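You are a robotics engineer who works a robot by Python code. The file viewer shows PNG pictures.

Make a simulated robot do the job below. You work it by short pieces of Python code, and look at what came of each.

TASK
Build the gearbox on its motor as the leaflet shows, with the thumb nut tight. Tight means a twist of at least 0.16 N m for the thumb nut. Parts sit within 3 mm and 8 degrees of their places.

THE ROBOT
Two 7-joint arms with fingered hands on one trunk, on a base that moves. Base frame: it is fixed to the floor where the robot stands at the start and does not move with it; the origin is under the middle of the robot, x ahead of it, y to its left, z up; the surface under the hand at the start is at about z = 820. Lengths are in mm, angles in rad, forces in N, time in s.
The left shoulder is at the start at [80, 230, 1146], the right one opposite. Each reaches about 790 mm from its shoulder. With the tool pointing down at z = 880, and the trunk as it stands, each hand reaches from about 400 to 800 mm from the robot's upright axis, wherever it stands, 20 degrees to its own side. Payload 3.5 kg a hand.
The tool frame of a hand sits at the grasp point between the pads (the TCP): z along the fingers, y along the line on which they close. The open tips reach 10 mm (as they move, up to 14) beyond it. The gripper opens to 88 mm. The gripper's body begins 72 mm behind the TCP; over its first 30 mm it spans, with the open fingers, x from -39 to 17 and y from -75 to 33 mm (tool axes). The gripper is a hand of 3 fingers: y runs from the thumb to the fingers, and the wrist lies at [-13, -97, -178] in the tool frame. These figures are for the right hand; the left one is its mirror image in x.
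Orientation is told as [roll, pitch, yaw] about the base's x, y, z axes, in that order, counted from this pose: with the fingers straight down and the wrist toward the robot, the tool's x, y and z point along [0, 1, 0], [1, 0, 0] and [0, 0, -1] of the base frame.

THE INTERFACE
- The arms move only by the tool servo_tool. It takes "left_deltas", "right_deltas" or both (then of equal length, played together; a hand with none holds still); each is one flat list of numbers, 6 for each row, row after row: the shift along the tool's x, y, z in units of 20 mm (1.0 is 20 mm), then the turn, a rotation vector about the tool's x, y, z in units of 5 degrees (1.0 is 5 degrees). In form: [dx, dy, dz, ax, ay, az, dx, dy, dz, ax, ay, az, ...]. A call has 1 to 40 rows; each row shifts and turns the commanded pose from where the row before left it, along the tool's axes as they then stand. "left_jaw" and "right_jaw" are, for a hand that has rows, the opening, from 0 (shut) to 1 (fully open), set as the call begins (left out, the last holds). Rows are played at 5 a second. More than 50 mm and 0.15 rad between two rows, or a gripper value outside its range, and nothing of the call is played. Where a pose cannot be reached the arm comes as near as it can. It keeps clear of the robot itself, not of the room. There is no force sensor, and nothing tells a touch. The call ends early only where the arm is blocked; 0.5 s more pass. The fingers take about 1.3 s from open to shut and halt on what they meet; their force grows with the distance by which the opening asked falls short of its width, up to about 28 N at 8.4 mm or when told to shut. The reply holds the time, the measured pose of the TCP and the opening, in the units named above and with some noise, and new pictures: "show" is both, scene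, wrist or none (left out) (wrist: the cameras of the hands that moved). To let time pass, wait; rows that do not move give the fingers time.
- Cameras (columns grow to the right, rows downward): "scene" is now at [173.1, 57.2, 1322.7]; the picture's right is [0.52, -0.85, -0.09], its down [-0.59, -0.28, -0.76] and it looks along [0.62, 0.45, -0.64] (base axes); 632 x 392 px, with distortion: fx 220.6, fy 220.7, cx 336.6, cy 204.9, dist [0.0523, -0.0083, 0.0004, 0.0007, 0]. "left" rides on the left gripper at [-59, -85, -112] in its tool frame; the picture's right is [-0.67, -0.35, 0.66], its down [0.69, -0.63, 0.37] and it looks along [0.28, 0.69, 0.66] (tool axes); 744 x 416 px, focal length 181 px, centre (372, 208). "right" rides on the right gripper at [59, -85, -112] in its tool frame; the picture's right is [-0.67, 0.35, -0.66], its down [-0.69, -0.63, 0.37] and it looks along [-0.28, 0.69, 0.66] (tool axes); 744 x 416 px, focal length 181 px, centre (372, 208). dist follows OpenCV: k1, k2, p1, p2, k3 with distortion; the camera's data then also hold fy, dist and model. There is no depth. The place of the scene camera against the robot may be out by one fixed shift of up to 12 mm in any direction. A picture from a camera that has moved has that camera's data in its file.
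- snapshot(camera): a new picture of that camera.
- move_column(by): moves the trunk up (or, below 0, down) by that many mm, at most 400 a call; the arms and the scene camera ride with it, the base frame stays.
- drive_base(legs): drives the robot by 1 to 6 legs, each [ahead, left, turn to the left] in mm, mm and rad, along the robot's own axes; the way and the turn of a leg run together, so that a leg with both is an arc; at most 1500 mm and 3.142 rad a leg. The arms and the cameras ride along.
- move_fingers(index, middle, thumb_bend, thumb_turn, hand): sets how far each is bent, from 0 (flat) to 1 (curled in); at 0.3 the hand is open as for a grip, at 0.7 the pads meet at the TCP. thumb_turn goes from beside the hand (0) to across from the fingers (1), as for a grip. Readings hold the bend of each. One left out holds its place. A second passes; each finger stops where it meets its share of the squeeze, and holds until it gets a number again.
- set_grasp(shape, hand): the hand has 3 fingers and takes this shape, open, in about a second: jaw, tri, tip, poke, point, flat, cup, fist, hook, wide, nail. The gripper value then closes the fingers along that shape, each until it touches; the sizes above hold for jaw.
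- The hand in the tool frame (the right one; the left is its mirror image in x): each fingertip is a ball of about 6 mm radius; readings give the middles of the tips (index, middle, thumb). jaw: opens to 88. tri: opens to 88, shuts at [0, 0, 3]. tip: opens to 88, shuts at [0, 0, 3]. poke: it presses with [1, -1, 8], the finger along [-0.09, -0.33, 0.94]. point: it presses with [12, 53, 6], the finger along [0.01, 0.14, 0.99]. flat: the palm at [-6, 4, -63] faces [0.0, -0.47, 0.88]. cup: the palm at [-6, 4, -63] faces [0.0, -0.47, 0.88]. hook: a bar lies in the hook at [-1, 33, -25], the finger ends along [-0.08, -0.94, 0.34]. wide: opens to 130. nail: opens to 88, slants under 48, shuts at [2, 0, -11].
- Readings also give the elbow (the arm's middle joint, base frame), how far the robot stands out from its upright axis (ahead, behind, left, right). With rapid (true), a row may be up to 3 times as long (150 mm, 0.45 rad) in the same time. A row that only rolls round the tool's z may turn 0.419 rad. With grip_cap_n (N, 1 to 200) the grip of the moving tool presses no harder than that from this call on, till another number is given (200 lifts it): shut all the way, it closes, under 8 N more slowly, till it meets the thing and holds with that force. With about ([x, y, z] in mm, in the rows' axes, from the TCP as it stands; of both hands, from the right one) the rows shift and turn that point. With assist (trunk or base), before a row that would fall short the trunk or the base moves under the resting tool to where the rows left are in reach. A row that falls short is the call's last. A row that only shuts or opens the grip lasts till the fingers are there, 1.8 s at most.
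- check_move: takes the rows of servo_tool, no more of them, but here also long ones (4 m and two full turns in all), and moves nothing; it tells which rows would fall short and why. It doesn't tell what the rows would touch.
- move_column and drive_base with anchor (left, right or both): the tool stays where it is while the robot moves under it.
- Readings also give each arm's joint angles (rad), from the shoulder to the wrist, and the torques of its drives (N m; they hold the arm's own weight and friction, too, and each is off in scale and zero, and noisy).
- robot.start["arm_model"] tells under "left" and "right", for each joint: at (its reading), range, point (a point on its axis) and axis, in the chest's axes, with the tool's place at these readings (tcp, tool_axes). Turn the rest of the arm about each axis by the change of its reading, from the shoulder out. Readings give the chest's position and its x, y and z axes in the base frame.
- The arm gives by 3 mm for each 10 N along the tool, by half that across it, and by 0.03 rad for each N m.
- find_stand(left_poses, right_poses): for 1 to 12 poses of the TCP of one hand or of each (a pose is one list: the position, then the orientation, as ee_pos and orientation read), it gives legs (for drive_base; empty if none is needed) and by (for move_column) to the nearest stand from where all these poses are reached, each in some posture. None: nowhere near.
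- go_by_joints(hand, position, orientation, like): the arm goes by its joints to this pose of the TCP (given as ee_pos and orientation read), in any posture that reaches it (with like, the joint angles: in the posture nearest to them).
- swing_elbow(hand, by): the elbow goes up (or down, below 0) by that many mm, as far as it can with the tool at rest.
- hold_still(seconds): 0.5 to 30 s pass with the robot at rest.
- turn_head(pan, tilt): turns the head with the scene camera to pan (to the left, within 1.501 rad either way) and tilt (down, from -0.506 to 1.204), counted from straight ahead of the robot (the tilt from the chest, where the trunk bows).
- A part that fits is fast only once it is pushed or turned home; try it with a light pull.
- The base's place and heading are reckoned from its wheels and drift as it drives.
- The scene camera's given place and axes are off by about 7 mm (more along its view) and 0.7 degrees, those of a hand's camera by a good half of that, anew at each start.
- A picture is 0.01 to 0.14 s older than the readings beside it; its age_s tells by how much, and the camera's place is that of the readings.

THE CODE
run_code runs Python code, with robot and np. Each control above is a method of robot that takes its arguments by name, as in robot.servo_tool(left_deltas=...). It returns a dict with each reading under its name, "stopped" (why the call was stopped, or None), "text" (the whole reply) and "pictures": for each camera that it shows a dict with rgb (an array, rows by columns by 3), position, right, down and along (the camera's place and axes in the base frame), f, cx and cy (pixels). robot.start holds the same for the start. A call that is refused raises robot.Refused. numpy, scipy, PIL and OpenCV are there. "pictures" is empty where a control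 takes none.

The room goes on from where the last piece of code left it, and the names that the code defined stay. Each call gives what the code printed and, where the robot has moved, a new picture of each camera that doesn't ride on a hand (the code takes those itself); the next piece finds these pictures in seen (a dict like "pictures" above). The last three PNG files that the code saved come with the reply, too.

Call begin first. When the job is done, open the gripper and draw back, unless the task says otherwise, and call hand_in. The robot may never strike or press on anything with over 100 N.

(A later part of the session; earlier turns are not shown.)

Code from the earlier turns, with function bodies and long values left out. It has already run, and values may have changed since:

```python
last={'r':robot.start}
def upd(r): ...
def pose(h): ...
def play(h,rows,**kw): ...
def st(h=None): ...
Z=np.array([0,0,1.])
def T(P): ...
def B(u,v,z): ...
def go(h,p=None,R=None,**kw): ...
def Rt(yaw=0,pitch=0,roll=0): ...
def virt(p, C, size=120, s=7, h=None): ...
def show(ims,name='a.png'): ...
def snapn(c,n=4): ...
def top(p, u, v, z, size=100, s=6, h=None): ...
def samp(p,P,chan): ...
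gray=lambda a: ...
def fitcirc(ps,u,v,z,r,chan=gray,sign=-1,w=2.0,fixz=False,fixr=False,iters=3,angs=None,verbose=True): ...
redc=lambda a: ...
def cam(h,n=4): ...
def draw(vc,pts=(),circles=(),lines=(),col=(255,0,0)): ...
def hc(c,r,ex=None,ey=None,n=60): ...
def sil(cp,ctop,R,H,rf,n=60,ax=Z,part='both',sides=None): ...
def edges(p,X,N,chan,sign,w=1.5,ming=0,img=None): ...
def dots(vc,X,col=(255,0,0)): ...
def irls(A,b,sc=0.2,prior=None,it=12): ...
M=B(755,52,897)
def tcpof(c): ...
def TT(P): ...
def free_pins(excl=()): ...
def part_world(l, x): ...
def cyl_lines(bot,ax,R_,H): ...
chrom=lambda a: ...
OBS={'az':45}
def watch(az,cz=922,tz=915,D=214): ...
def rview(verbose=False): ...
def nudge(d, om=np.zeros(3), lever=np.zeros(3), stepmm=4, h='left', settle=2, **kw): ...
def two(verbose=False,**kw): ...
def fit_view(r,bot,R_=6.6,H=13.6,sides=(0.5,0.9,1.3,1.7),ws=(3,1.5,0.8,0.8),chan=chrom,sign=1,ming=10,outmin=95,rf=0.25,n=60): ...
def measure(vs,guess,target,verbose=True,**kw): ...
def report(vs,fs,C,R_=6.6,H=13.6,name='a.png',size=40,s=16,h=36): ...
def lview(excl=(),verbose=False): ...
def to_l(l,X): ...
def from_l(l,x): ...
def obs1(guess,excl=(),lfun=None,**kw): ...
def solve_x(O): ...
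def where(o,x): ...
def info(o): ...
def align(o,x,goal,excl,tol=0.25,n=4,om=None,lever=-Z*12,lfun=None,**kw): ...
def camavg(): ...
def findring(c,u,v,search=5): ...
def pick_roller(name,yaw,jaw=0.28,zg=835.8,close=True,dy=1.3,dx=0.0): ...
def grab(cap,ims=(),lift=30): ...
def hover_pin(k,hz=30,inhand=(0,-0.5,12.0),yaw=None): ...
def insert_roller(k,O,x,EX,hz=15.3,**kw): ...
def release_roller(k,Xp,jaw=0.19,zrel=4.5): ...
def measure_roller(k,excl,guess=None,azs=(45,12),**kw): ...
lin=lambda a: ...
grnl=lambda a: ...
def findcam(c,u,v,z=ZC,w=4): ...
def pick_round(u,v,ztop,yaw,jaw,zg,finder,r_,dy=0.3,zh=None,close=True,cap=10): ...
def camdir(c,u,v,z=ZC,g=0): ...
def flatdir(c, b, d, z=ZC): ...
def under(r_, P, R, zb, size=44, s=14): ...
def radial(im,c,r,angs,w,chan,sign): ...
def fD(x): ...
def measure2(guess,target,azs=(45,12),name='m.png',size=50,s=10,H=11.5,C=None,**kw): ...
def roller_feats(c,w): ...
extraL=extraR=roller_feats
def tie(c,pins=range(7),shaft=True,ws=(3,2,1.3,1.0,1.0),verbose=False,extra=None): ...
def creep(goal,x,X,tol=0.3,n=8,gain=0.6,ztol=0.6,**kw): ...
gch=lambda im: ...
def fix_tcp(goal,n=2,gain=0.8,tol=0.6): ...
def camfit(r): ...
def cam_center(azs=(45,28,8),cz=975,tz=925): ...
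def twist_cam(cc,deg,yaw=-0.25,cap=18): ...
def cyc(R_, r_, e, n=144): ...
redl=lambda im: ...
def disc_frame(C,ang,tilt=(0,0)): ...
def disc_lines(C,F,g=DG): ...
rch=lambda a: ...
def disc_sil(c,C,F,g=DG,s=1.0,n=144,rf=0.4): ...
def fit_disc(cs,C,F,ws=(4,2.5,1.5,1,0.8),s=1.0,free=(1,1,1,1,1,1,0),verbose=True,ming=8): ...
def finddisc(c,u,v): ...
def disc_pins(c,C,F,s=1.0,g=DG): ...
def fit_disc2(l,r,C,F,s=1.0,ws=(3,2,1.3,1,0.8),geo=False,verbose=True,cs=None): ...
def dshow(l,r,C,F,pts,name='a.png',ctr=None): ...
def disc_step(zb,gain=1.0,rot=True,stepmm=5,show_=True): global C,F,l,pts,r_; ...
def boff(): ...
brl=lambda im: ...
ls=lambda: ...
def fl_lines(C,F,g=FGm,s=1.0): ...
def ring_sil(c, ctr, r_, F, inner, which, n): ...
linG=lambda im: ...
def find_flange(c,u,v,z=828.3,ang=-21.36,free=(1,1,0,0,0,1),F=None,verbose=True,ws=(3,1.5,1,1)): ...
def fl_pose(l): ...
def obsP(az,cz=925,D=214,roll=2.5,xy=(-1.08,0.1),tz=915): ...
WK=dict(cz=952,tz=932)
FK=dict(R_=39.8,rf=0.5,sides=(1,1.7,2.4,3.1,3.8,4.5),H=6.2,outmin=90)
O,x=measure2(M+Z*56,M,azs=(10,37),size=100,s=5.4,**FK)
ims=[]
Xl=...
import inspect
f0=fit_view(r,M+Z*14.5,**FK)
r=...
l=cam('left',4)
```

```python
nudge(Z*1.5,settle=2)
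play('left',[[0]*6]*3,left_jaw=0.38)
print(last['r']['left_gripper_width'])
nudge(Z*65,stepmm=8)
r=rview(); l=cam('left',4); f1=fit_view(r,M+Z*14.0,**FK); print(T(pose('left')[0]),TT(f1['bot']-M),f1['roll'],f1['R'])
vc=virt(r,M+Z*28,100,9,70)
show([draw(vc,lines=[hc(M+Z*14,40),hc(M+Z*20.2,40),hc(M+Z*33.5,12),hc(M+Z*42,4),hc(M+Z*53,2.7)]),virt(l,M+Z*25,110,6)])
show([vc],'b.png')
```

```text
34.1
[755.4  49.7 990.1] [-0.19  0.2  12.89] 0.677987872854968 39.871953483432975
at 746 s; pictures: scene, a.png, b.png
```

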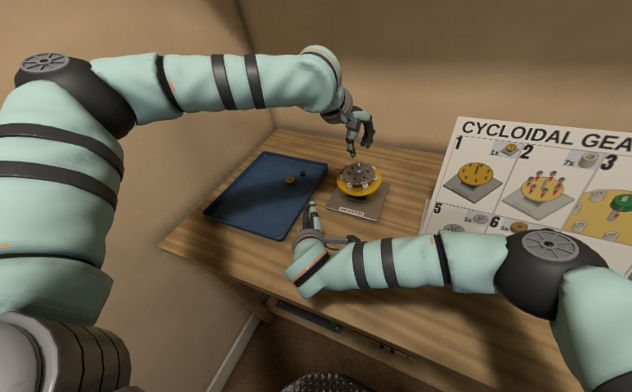

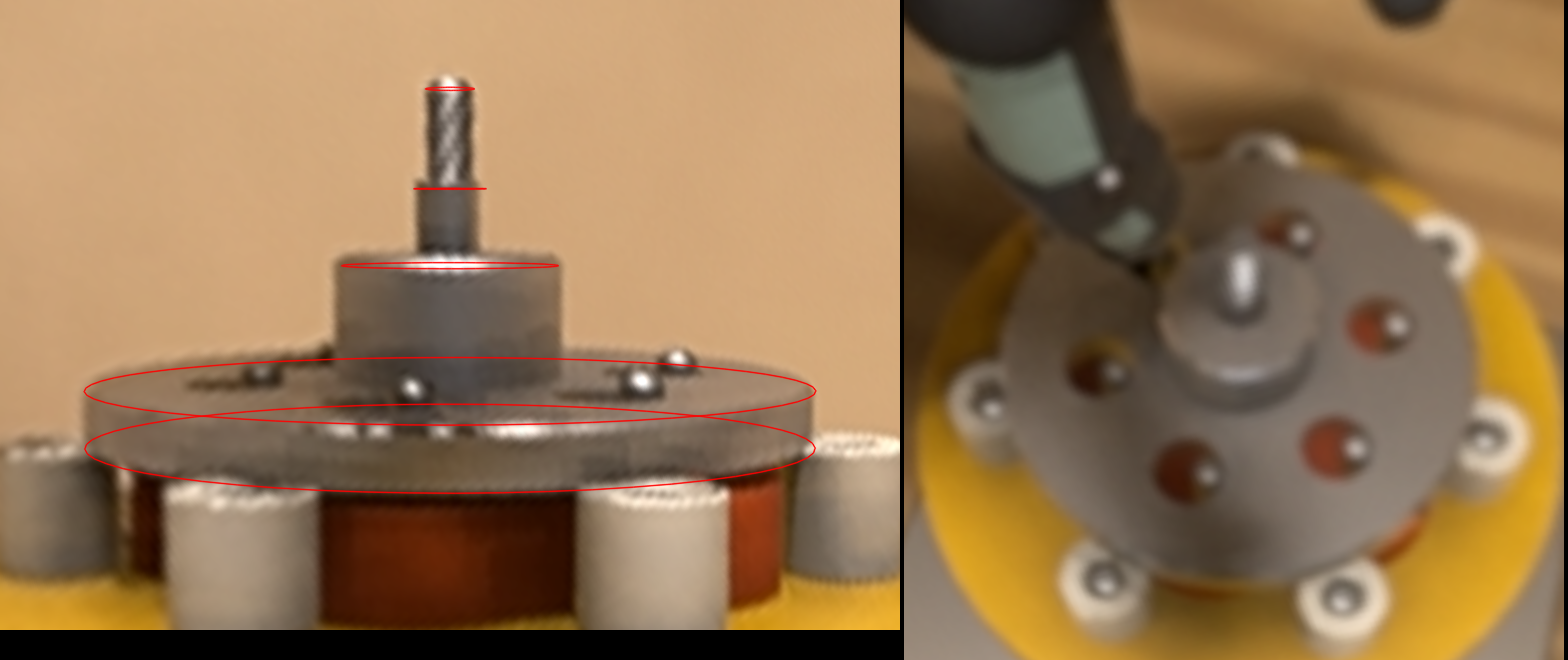

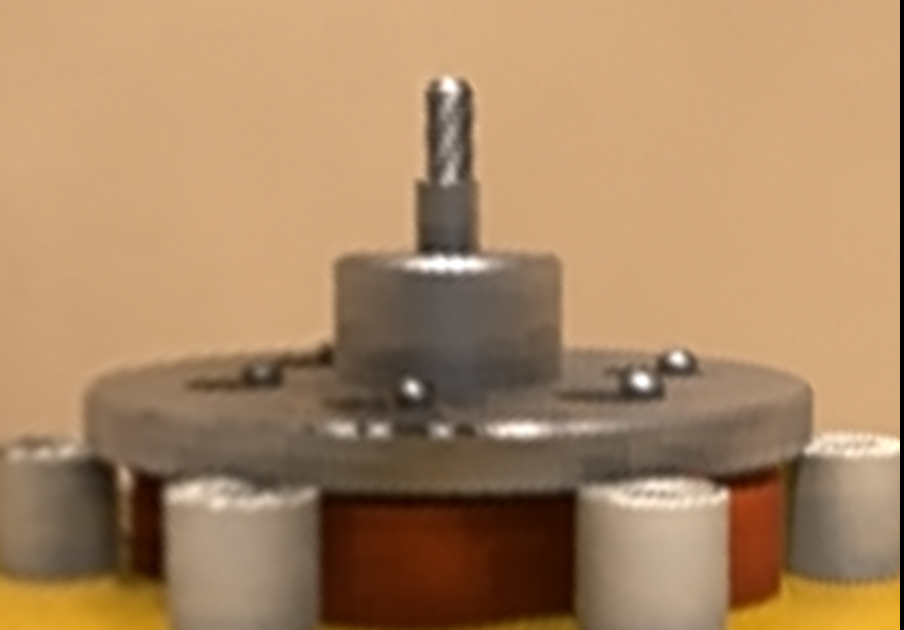

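```python
watch(45,**WK)
go('left',B(785,256,990),Rt(0))
go('left',B(785,256,875),Rt(0),step=20)
c=camavg(); print(T(tcpof(c)[0]), T(last['r']['left_elbow']))
def gam(im,g=0.55): return (255*(im/255.)**g).astype(np.uint8)
v1=virt(c,B(787,256,827),50,12); v2=virt(c,B(739,273.5,830),50,12)
show([gam(v1['rgb']),gam(v2['rgb'])]); show([c['rgb']],'b.png')
```

```text
[779.9 255.3 875.3] [ 423.   346.3 1148. ]
at 753 s; pictures: scene, a.png, b.png
```

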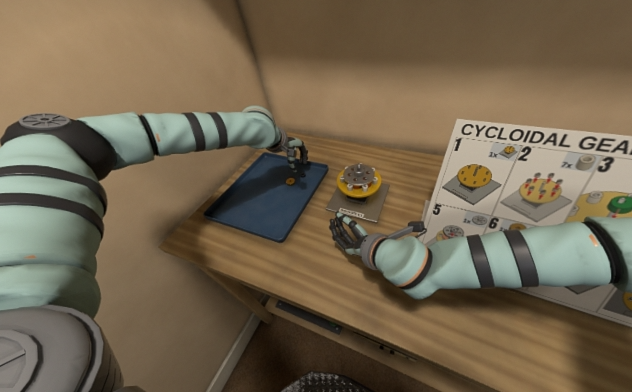

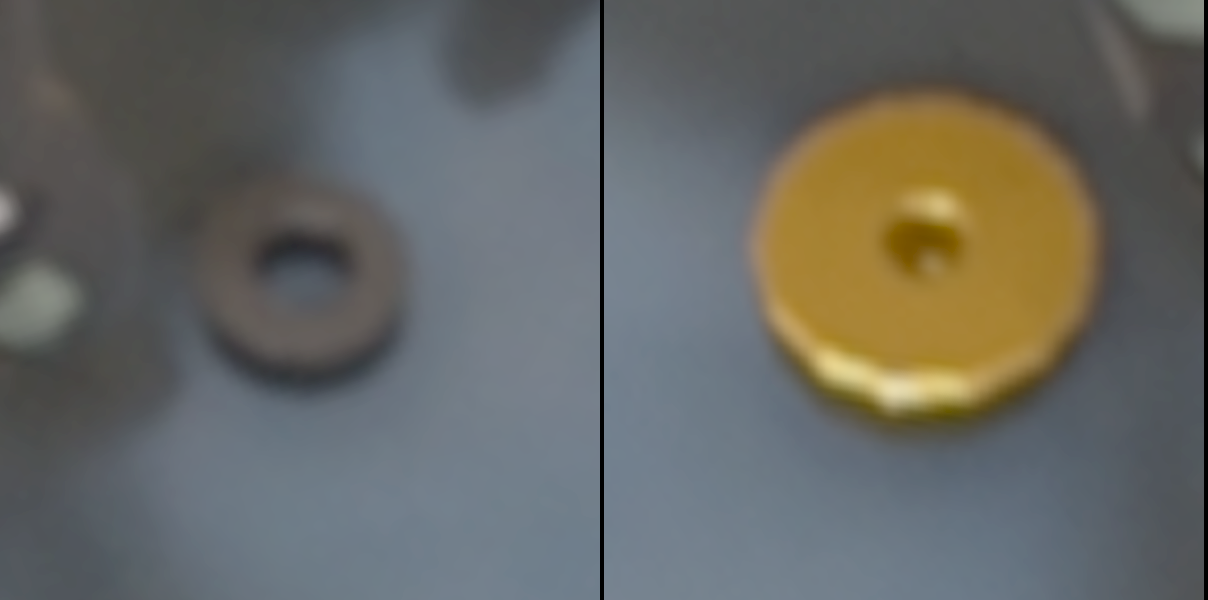

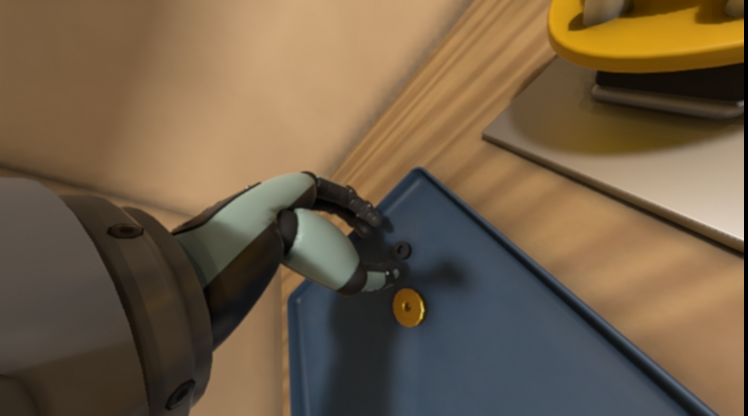

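```python
views=[c]
for (u,v,z,yw) in [(785,310,865,0.6),(783,345,850,1.0),(760,350,850,1.0)]:
    go('left',B(u,v,z),Rt(yw),step=20); c=camavg(); c['rgb']=snapn('left',8)['rgb']; views.append(c); print(T(c['position']),T(last['r']['left_elbow']))
def stretch(im,lo=1,hi=99.5):
    im=im.astype(np.float32); a,b=np.percentile(im,lo),np.percentile(im,hi); return np.clip((im-a)/(b-a)*255,0,255).astype(np.uint8)
show([stretch(top(c,787,256,828,32,12)) for c in views]); show([top(c,739,273.5,836,42,9) for c in views],'b.png')
```

```text
[752.5 216.6 972.8] [ 438.   336.1 1144. ]
[788.6 245.9 957.4] [ 450.   319.2 1134.8]
[766.4 251.5 959. ] [ 435.8  333.7 1145.7]
at 758 s; pictures: scene, a.png, b.png
```

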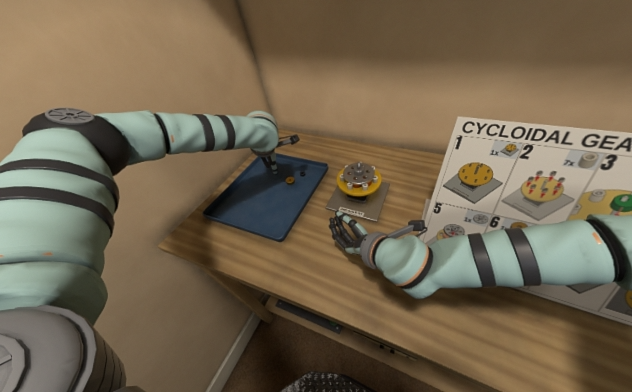

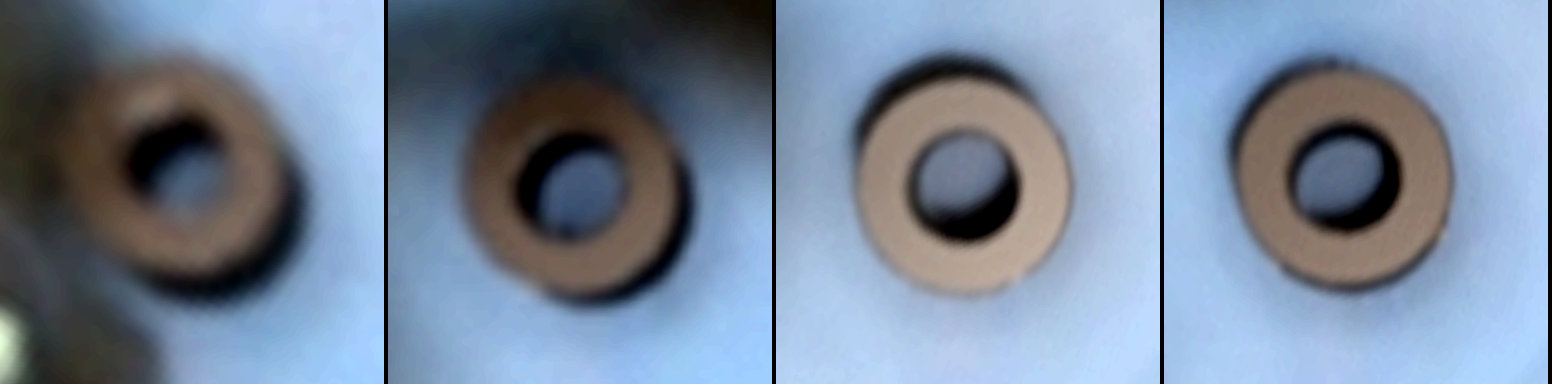

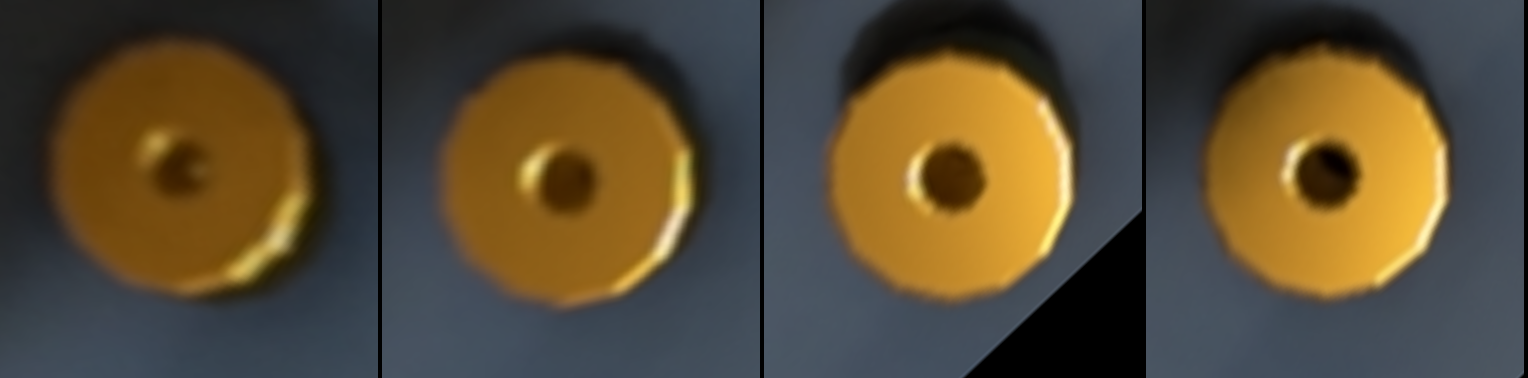

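```python
def rb(im): return (im[...,0]-im[...,2])*4
xw=fitcirc(views,787,256,828,9,chan=rb,sign=-1)
xw2=fitcirc(views[1:],*xw[:3],4.5,chan=lambda im: im[...,0]*4,sign=1)
xn=fitcirc(views,739,273.5,836,14,chan=lambda im: im[...,0],sign=-1)
for c in views:
    fitcirc([c],*xw,chan=rb,sign=-1,fixz=True)
ims=[]
for c in views:
    vc=virt(c,B(*xw[:3]),32,12); vc['rgb']=stretch(vc['rgb']); ims.append(draw(vc,lines=[hc(B(*xw[:3]),xw[3]),hc(B(xw[0],xw[1],xw[2]-4),xw[3])]))
show(ims)
```

```text
u,v,z,r [787.71 256.61 826.78   9.25] n [36, 48, 43, 44] mad 0.29
u,v,z,r [787.6  256.48 827.85   4.77] n [48, 47, 48] mad 0.19
u,v,z,r [740.55 273.66 836.7   13.46] n [46, 48, 46, 37] mad 0.36
u,v,z,r [788.15 256.35 826.78   9.47] n [37] mad 0.53
u,v,z,r [787.53 256.65 826.78   9.3 ] n [48] mad 0.19
u,v,z,r [787.55 256.5  826.78   9.17] n [41] mad 0.11
u,v,z,r [788.44 257.15 826.78   9.3 ] n [48] mad 0.16
at 758 s; pictures: a.png
```

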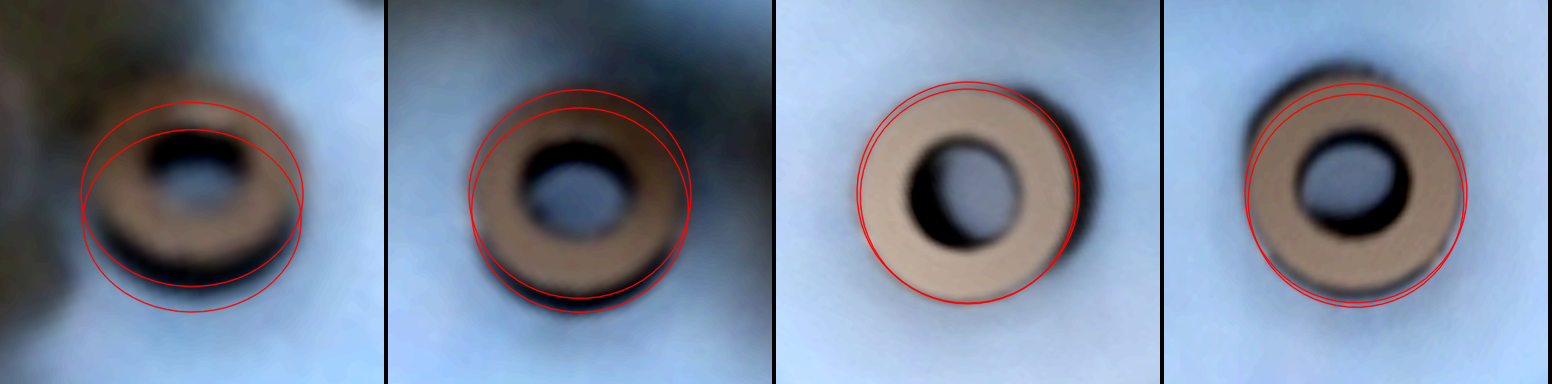

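```python
go('left',B(783,300,885),Rt(0.6),step=20)
go('left',B(787.6,256.5,885),Rt(0.5),step=20)
r_=upd(robot.set_grasp(shape='nail',hand='left')); print(r_['text'][:1500])
for j in (0.33,0.2,0.33):
    play('left',[[0]*6]*3,left_jaw=j); print(j,last['r']['left_gripper_width'],last['r']['left_fingertips'])
c=camavg(); P,Rc=tcpof(c); tips=np.array(last['r']['left_fingertips']); print(tips)
show([virt(c,P,90,8)])
```

```text
t: 761.1
left_ee_pos: [705.0, 436.8, 884.8]
left_orientation: [-0.005, 0.001, 0.743]
left_gripper_width: 83.1
left_shape: nail
left_bend: [0.3, 0.92, 0.34, 0.99]
left_fingertips: [[-0.8, 48.7, 2.1], [7.8, -3.7, -38.0], [0.3, -50.2, 0.1]]
left_joint angles: [1.492, 1.272, -1.525, 1.492, 1.358, -1.154, 1.634]
left_joint torques: [12.19, 5.77, 5.76, -1.14, -0.3, 0.03, 0.04]
left_elbow: [349.9, 423.1, 1153.0]
right_ee_pos: [575.8, 191.1, 909.3]
right_orientation: [-2.034, 1.21, 2.343]
right_gripper_width: 7.4
right_shape: jaw
right_bend: [0.66, 0.66, 0.67, 1.0]
right_fingertips: [[5.3, 9.8, 4.4], [-8.6, 10.1, 2.4], [0.0, -11.1, 2.1]]
right_joint angles: [1.663, 0.447, -1.756, 1.881, 0.11, -0.665, -0.897]
right_joint torques: [12.4, 3.76, 5.85, 0.7, -0.26, -0.23, -0.11]
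right_elbow: [618.7, -232.8, 1110.4]
trunk travel left (down, up): [-201.0, 253.0]
robot x, y, heading: [187.1, -92.4, 0.239]
stands out: [682.0, 255.0, 535.0, 312.0]
chest position: [210.0, -81.2, 1122.5]
chest axes: [[0.9567, 0.2338, -0.1735], [-0.2376, 0.9714, -0.0014], [0.1682, 0.0426, 0.9848]]
head pan, tilt: [0.398, 0.7]
0.33 29.0 [[-1.5, 19.8, -11.1], [7.4, -3.6, -39.5], [-1.8, -20.7, -10.5]]
0.2 17.2 [[-1.1, 14.9, -10.1], [5.6, -2.9, -39.6], [-2.2, -15.3, -11.9]]
0.33 29.4 [[-1.6, 20.5, -10.7], [5.6, -2.9, -39.6], [-1.1, -21.2, -12.8]]
[[ -1.6  20.5 -10.7]
 [  5.6  -2.9 -39.6]
 [ -1.1 -21.2 -12.8]]
at 766 s; pictures: scene, a.png
```

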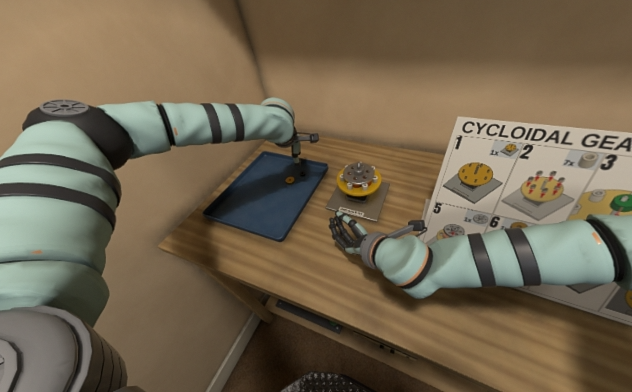

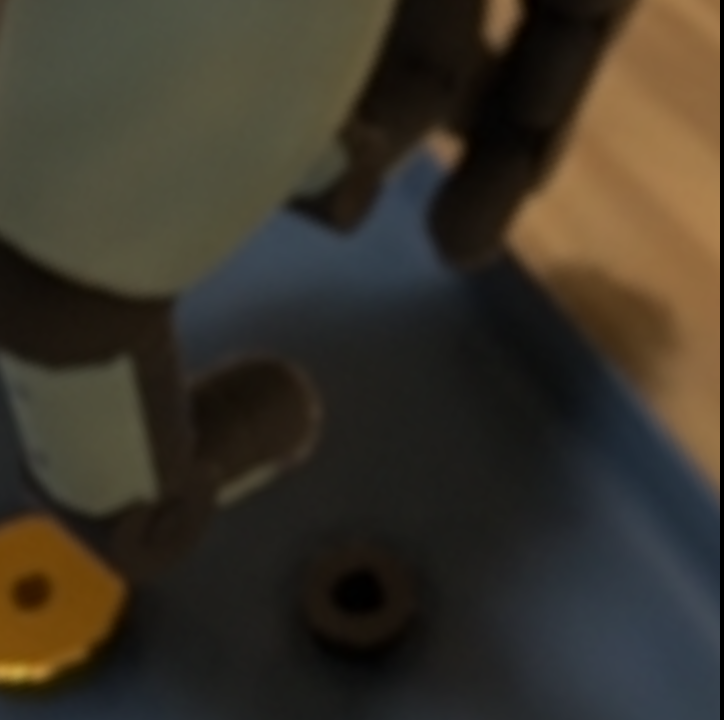

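```python
yw=0.8; R=Rt(yw); W=B(787.6,256.5,828.5)
g=W-R@np.array([-2.2,-0.3,0]); g[2]=860
go('left',g,R,step=15); g[2]=832; go('left',g,R,step=8)
def wview():
    c=camavg(); c['rgb']=snapn('left',10)['rgb']; return c
def wshow(c,X,size=70,s=10):
    P,Rc=tcpof(c); vc=virt(c,X,size,s); vc['rgb']=gam(np.clip(vc['rgb']*1.6,0,255).astype(np.uint8),0.7)
    tips=np.array(last['r']['left_fingertips'])
    return draw(vc,lines=[hc(X,9),hc(X,4.6)],circles=[(P+Rc@t,6) for t in tips[[0,2]]]),vc
c=wview(); P,Rc=tcpof(c); print(T(P),T(last['r']['left_elbow']),Rc.T@(W-P))
show(wshow(c,W))
```

```text
[785.8 259.  832.6] [ 466.2  308.4 1128.3] [-3.02 -0.57  4.06]
at 769 s; pictures: scene, a.png
```

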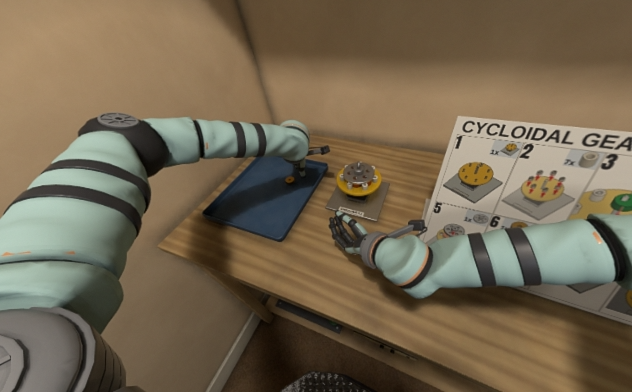

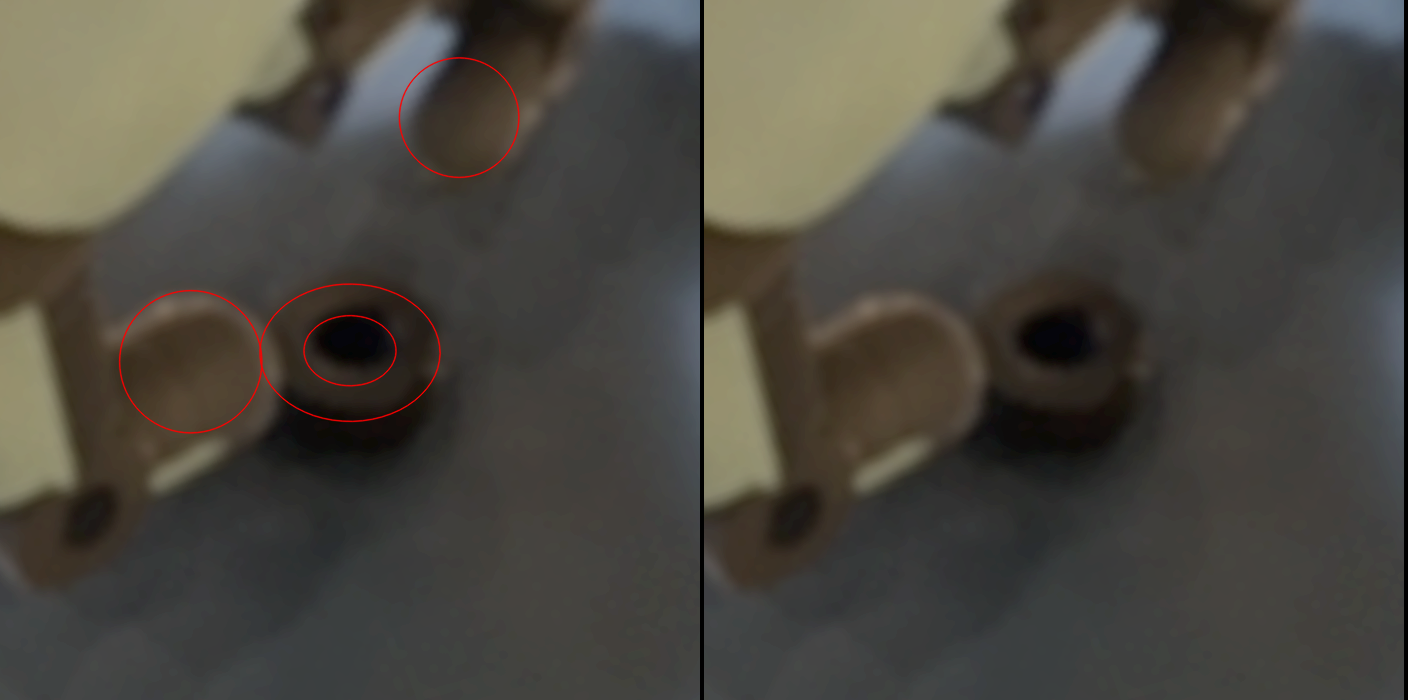

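```python
W=B(787.6,256.5,829.5)
nudge(R@np.array([-0.4,0,0])-Z*8,stepmm=4)
ims=[]
for k in range(3):
    c=wview(); P,Rc=tcpof(c); print(T(P),Rc.T@(W-P),last['r']['left_fingertips'],last['r']['left_joint torques']); ims.append(wshow(c,W,60,8)[0])
    if k<2: nudge(-Z*2,settle=2)
show(ims)
```

```text
[786.4 258.6 824.3] [-2.3  -0.69 -5.19] [[-1.6, 20.5, -10.7], [5.6, -2.9, -39.6], [-1.1, -21.2, -12.8]] [13.01, 5.78, 5.16, -1.01, -0.32, -0.07, 0.05]
[786.6 259.3 822.1] [-2.73 -1.33 -7.42] [[-1.6, 20.5, -10.7], [5.6, -2.9, -39.6], [-1.1, -21.2, -12.8]] [12.88, 6.12, 5.17, -0.98, -0.33, -0.08, 0.03]
[786.3 257.8 821.5] [-1.84 -0.11 -8.03] [[-1.6, 20.5, -10.7], [5.6, -2.9, -39.6], [-1.1, -21.2, -12.8]] [12.95, 6.13, 5.25, -0.93, -0.29, -0.07, 0.04]
at 773 s; pictures: scene, a.png
```

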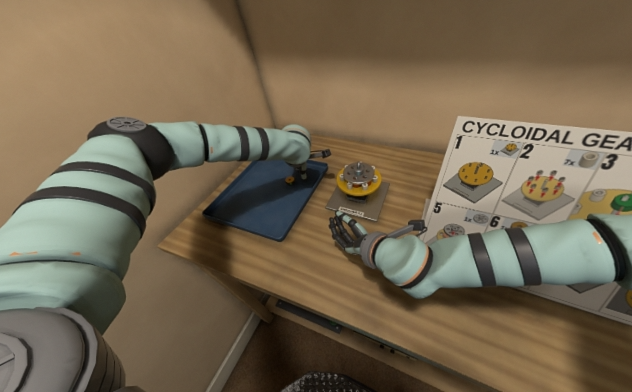

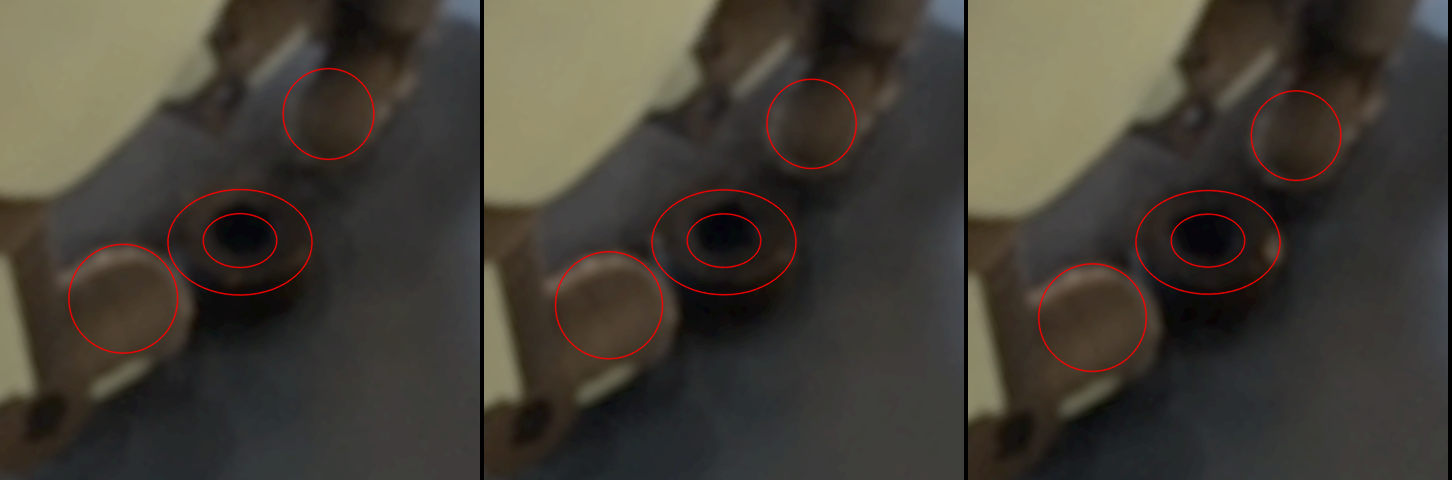

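```python
ims=[]
for k in range(2):
    nudge(-Z*1.3,settle=2); c=wview(); P,Rc=tcpof(c); print(T(P),Rc.T@(W-P),last['r']['left_fingertips'],last['r']['left_joint torques']); ims.append(wshow(c,W,60,8)[0])
show(ims)
```

```text
[786.9 257.1 820.3] [-0.9   0.11 -9.23] [[-0.9, 20.2, -9.7], [5.6, -2.9, -39.6], [-1.1, -21.2, -12.8]] [10.51, 4.82, 3.96, -0.22, 0.19, 0.12, -0.01]
[787.  257.3 819.6] [-1.01 -0.08 -9.87] [[-1.5, 19.9, -11.3], [5.6, -2.9, -39.6], [-1.1, -21.2, -12.8]] [10.27, 4.25, 3.84, -0.31, 0.24, 0.23, 0.01]
at 776 s; pictures: scene, a.png
```

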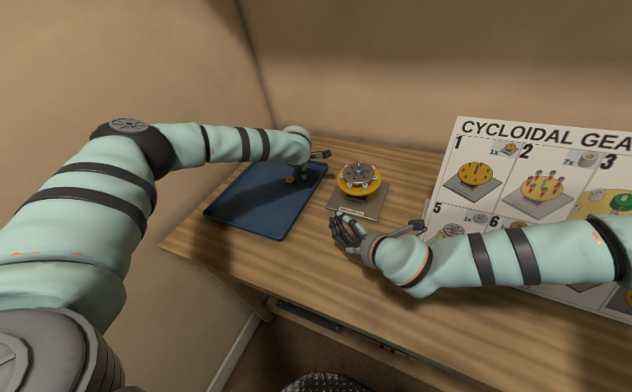

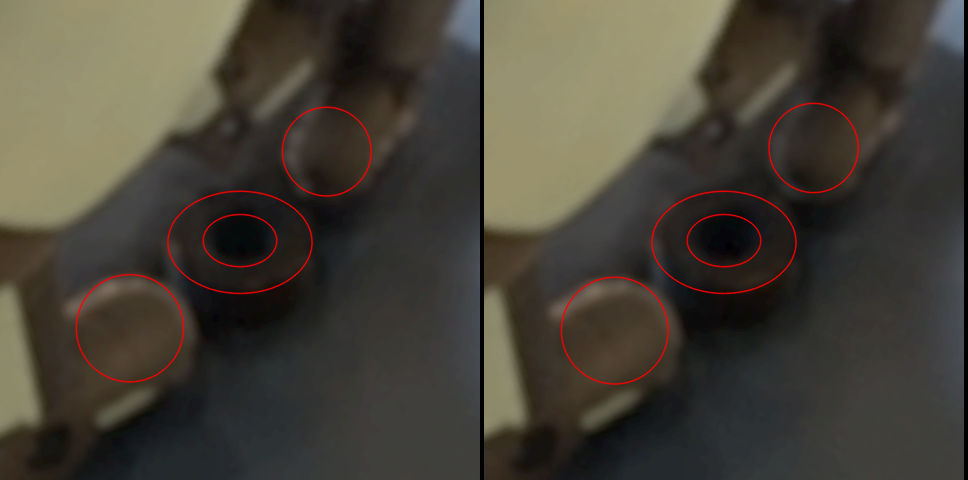

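```python
play('left',[[0]*6],left_jaw=0,grip_cap_n=5); upd(robot.hold_still(seconds=0.5))
print(last['r']['left_gripper_width'],last['r']['left_fingertips'],last['r']['left_joint torques'])
c=wview(); v1=wshow(c,W,60,8)[1]
nudge(Z*24,stepmm=8)
c=wview(); P,Rc=tcpof(c); print(T(P),last['r']['left_gripper_width'],last['r']['left_fingertips'])
show([v1,wshow(c,P+Rc@np.array([-2,0,-10]),60,8)[1],wshow(c,W,80,6)[1]])
```

```text
15.1 [[-3.2, 12.0, -11.4], [7.6, -2.8, -44.3], [-1.9, -14.4, -11.9]] [10.24, 4.43, 3.85, -0.56, 0.24, 0.13, 0.0]
[787.2 258.  841.4] 14.2 [[-3.2, 12.0, -11.4], [6.6, -1.8, -47.5], [-1.9, -14.4, -11.9]]
at 779 s; pictures: scene, a.png
```

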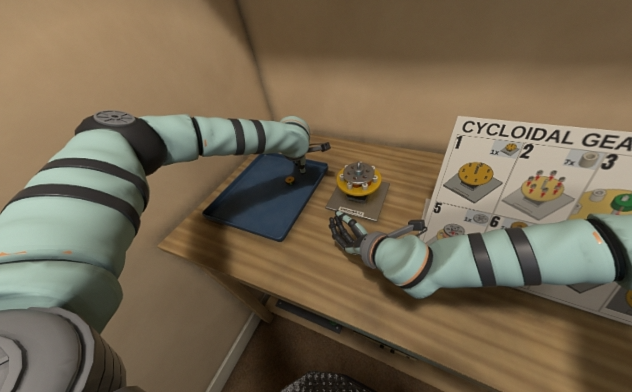

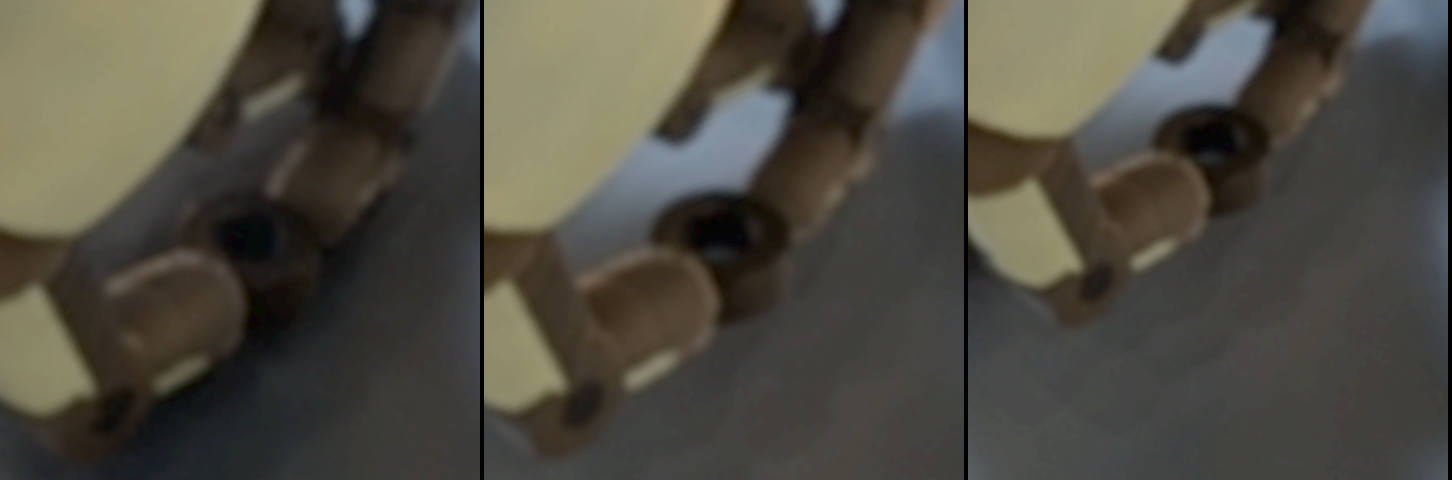

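```python
P,R=pose('left'); go('left',P+Z*135,R,step=15)
go('left',B(765,130,975),Rt(0.0),step=15,astep=0.08); print(T(last['r']['left_elbow']))
yw=-0.8; R=Rt(yw); g=M-B(1.2,1.5,0)-R@np.array([-2.5,-1,0]); g[2]=975
go('left',g,R,step=15,astep=0.08); print(T(last['r']['left_elbow']))
g[2]=956; go('left',g,R,step=6)
r=rview(); l=cam('left',4); print(last['r']['left_gripper_width'])
P,Rc=tcpof(l)
show([virt(r,M+Z*60,70,11),wshow(l,P+Rc@np.array([-2,0,-10]),70,11)[1]])
```

```text
[ 442.2  321.7 1189.3]
[ 465.7  303.9 1159.6]
14.2
at 788 s; pictures: scene, a.png
```

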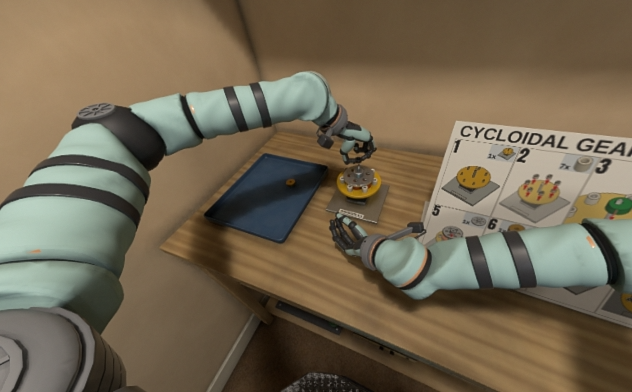

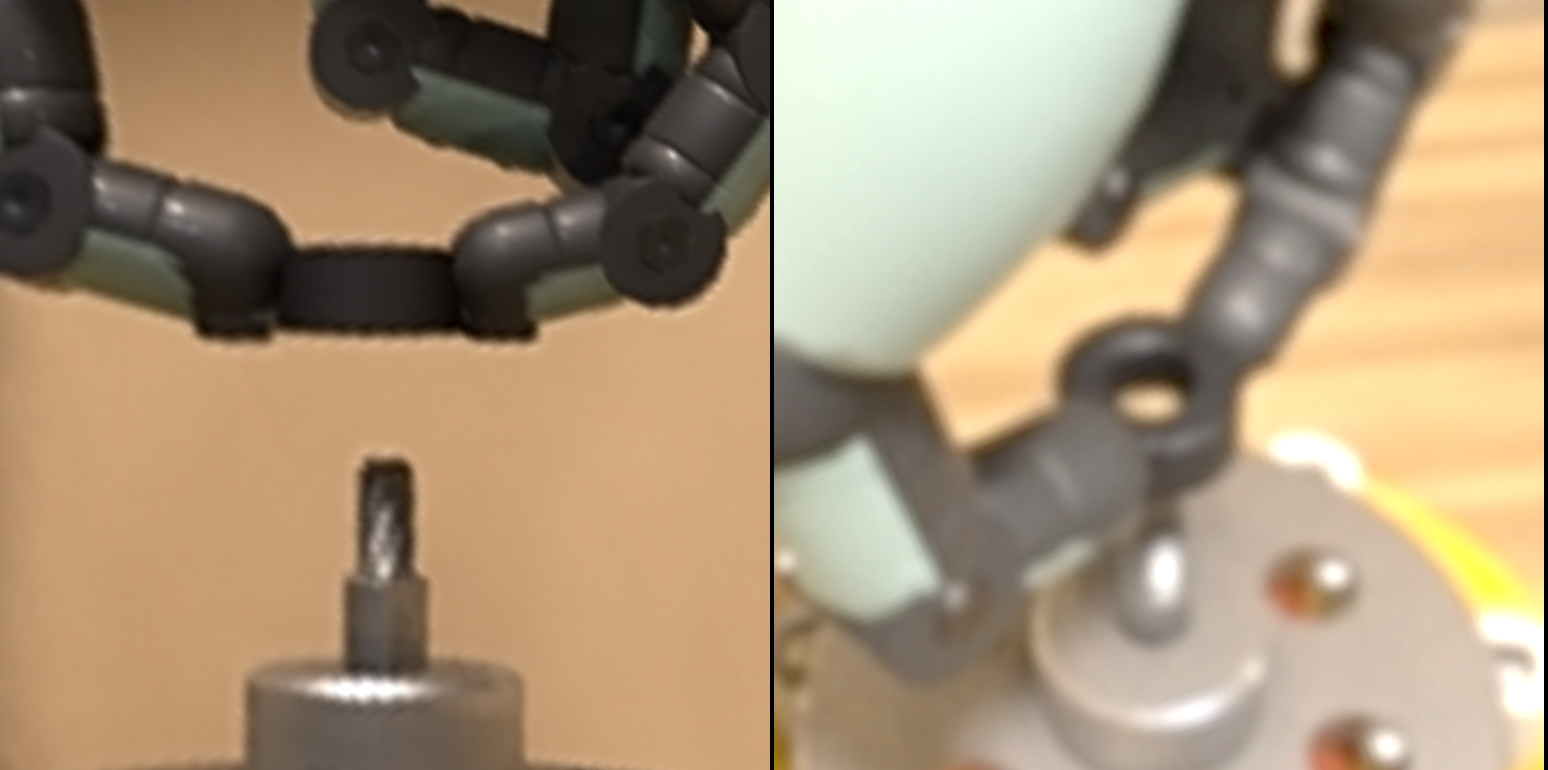

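```python
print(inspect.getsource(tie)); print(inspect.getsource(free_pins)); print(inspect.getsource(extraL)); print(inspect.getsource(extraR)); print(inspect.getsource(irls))
l=lview(verbose=True); r=rview(verbose=True)
def fit_w(l,r,bot,R_=9.0,H=7.0,rf=0.5):
    bot=np.array(bot,float); pts={}
    for w in (2.5,1.5,0.8,0.8):
        A=[];b=[]
        for nm,c in (('l',l),('r',r)):
            X,N=sil(c['position'],bot+Z*H,R_,H,rf,72,sides=[1,2,3,4,5,6])
            t,ok,gm=edges(c,X,N,gray,1,w,12); E=X+N*t[:,None]
            for dd in (1.0,1.6): ok&=samp(c,E+N*dd,gray)[0]>(150 if nm=='l' else 100)
            X,N,t=X[ok],N[ok],t[ok]; pts[nm]=E[ok]
            A.append(np.c_[N,np.clip(N@Z,0,1)*0+((X-bot)@Z>H/2)*(N@Z),np.sqrt(np.clip(1-(N@Z)**2,0,1))]); b.append(t)
        d,res=irls(np.vstack(A),np.concatenate(b),sc=0.25 if w<2 else 0.8,prior=np.array([.1,.1,.1,1,3]))
        bot+=d[:3]; H+=d[3]; R_+=d[4]
    return bot,R_,H,pts,np.median(np.abs(res))
P,Rc=tcpof(l); b0=P+Rc@np.array([-2,-1,-6.5]); print(TT(b0-M))
bot,Rw,Hw,pts,mad=fit_w(l,r,b0); print(TT(bot-M),Rw,Hw,mad)
SH=lambda:[hc(M+Z*54,2.6),hc(M+Z*42.5,4),hc(M+Z*34.3,12.5)]
show([dots(draw(virt(c,M+Z*55,50,15),lines=cyl_lines(bot,Z,Rw,Hw)+[hc(bot+Z*Hw,4.5)]+SH()),pts[k],(0,255,0)) for k,c in (('r',r),('l',l))])
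```

```text
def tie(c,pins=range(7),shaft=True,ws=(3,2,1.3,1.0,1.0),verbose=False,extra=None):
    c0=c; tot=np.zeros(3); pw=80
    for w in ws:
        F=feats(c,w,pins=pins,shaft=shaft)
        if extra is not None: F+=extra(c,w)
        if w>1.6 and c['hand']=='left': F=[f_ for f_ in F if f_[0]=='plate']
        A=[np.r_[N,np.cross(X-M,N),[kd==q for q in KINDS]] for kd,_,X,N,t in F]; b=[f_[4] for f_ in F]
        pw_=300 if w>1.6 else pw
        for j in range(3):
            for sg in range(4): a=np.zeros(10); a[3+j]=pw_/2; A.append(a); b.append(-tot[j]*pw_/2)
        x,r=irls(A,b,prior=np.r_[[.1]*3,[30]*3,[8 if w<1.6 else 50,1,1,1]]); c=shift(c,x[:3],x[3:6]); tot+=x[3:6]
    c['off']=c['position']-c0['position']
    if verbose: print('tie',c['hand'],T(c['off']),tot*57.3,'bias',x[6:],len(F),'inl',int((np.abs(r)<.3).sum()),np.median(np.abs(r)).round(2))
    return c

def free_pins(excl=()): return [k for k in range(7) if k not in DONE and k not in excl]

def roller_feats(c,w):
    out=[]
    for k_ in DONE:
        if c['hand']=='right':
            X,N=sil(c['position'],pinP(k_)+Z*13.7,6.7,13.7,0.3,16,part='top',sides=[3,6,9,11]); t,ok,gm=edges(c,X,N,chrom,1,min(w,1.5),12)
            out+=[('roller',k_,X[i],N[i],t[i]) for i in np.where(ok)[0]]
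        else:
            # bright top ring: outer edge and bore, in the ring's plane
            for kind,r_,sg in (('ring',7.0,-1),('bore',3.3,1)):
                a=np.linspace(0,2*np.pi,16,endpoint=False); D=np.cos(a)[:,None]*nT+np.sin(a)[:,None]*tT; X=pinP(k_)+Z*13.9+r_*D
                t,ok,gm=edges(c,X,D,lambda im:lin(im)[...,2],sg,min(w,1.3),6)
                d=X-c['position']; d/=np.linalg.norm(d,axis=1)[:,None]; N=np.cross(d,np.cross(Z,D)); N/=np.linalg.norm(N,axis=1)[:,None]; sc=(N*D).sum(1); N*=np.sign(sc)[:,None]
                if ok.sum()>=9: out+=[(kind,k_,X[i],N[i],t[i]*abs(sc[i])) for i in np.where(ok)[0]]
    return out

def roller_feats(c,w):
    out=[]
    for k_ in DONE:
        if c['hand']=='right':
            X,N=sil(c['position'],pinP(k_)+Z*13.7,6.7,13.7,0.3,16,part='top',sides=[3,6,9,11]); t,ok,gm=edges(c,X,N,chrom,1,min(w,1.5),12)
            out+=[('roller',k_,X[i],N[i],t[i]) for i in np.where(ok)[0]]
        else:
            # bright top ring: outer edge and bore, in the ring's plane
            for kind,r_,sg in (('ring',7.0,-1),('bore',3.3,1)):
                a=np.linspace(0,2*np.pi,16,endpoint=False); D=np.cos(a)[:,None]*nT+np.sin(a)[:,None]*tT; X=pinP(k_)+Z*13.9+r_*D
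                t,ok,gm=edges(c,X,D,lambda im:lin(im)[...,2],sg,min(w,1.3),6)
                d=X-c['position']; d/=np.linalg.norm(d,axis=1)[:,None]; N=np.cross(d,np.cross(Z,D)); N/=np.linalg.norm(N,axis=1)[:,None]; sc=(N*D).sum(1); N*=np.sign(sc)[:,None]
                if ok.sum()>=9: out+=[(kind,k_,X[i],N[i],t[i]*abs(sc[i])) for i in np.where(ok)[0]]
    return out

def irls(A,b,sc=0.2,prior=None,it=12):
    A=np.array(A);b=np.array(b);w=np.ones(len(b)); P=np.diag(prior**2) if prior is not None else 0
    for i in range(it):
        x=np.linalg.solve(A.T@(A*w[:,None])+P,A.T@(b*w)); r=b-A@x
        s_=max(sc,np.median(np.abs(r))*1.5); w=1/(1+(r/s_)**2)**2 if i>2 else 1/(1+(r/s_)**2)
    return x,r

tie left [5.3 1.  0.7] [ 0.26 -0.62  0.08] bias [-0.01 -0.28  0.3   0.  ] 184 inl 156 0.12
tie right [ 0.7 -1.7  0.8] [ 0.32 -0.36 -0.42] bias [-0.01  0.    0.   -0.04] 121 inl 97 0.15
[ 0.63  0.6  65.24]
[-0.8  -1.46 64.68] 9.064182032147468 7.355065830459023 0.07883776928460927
at 788 s; pictures: a.png
```

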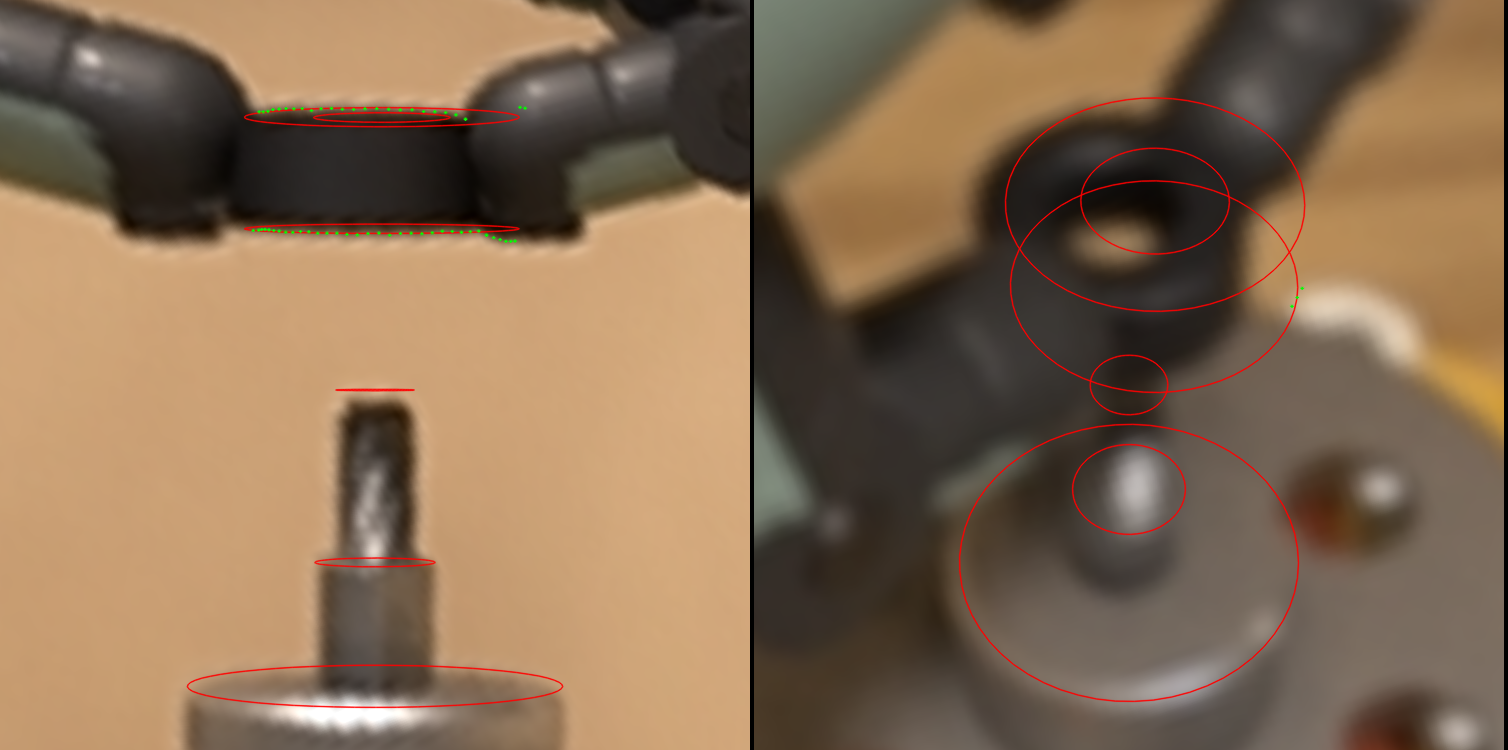

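```python
def fit_w(l,r,bot,R_=9.0,H=7.2,rf=0.5):
    bot=np.array(bot,float); pts={}
    for w in (3,2,1.2,0.8,0.8):
        A=[];b=[]
        for nm,c in (('l',l),('r',r)):
            X,N=sil(c['position'],bot+Z*H,R_,H,rf,72,sides=[1,2,3,4,5,6])
            t,ok,gm=edges(c,X,N,chrom,1,w,8); E=X+N*t[:,None]
            for dd in (1.2,1.8): ok&=samp(c,E+N*dd,redc)[0]>55
            if nm=='r':
                d=bot-c['position']; lat=np.cross(d,Z); lat/=np.linalg.norm(lat); ok&=np.abs((X-bot)@lat)<6
            X,N,t=X[ok],N[ok],t[ok]; pts[nm]=E[ok]
            A.append(np.c_[N,((X-bot)@Z>H/2)*(N@Z),np.sqrt(np.clip(1-(N@Z)**2,0,1))]); b.append(t)
        d,res=irls(np.vstack(A),np.concatenate(b),sc=0.25 if w<1.5 else 0.8,prior=np.array([.1,.1,.1,1,10 if w>1.5 else 4]))
        bot+=d[:3]; H+=d[3]; R_+=d[4]
    return bot,R_,H,pts,np.median(np.abs(res))
bot,Rw,Hw,pts,mad=fit_w(l,r,M+B(0.6,1.4,64.7)); print(TT(bot-M),Rw,Hw,mad)
SH=lambda:[hc(M+Z*53.1,2.6),hc(M+Z*42,4),hc(M+Z*33.3,12.5),hc(M+Z*33.3,4)]
def wrep(l,r,bot,pts,C=None): show([dots(draw(virt(c,M+Z*52 if C is None else C,54,14),lines=cyl_lines(bot,Z,Rw,Hw)+[hc(bot+Z*Hw,4.6),hc(bot,4.6)]+SH()),pts[k],(0,255,0)) for k,c in (('r',r),('l',l))])
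wrep(l,r,bot,pts)
```

```text
[-1.19  0.74 64.73] 8.899072311167332 7.34235072341715 0.056157979806244665
at 788 s; pictures: a.png
```

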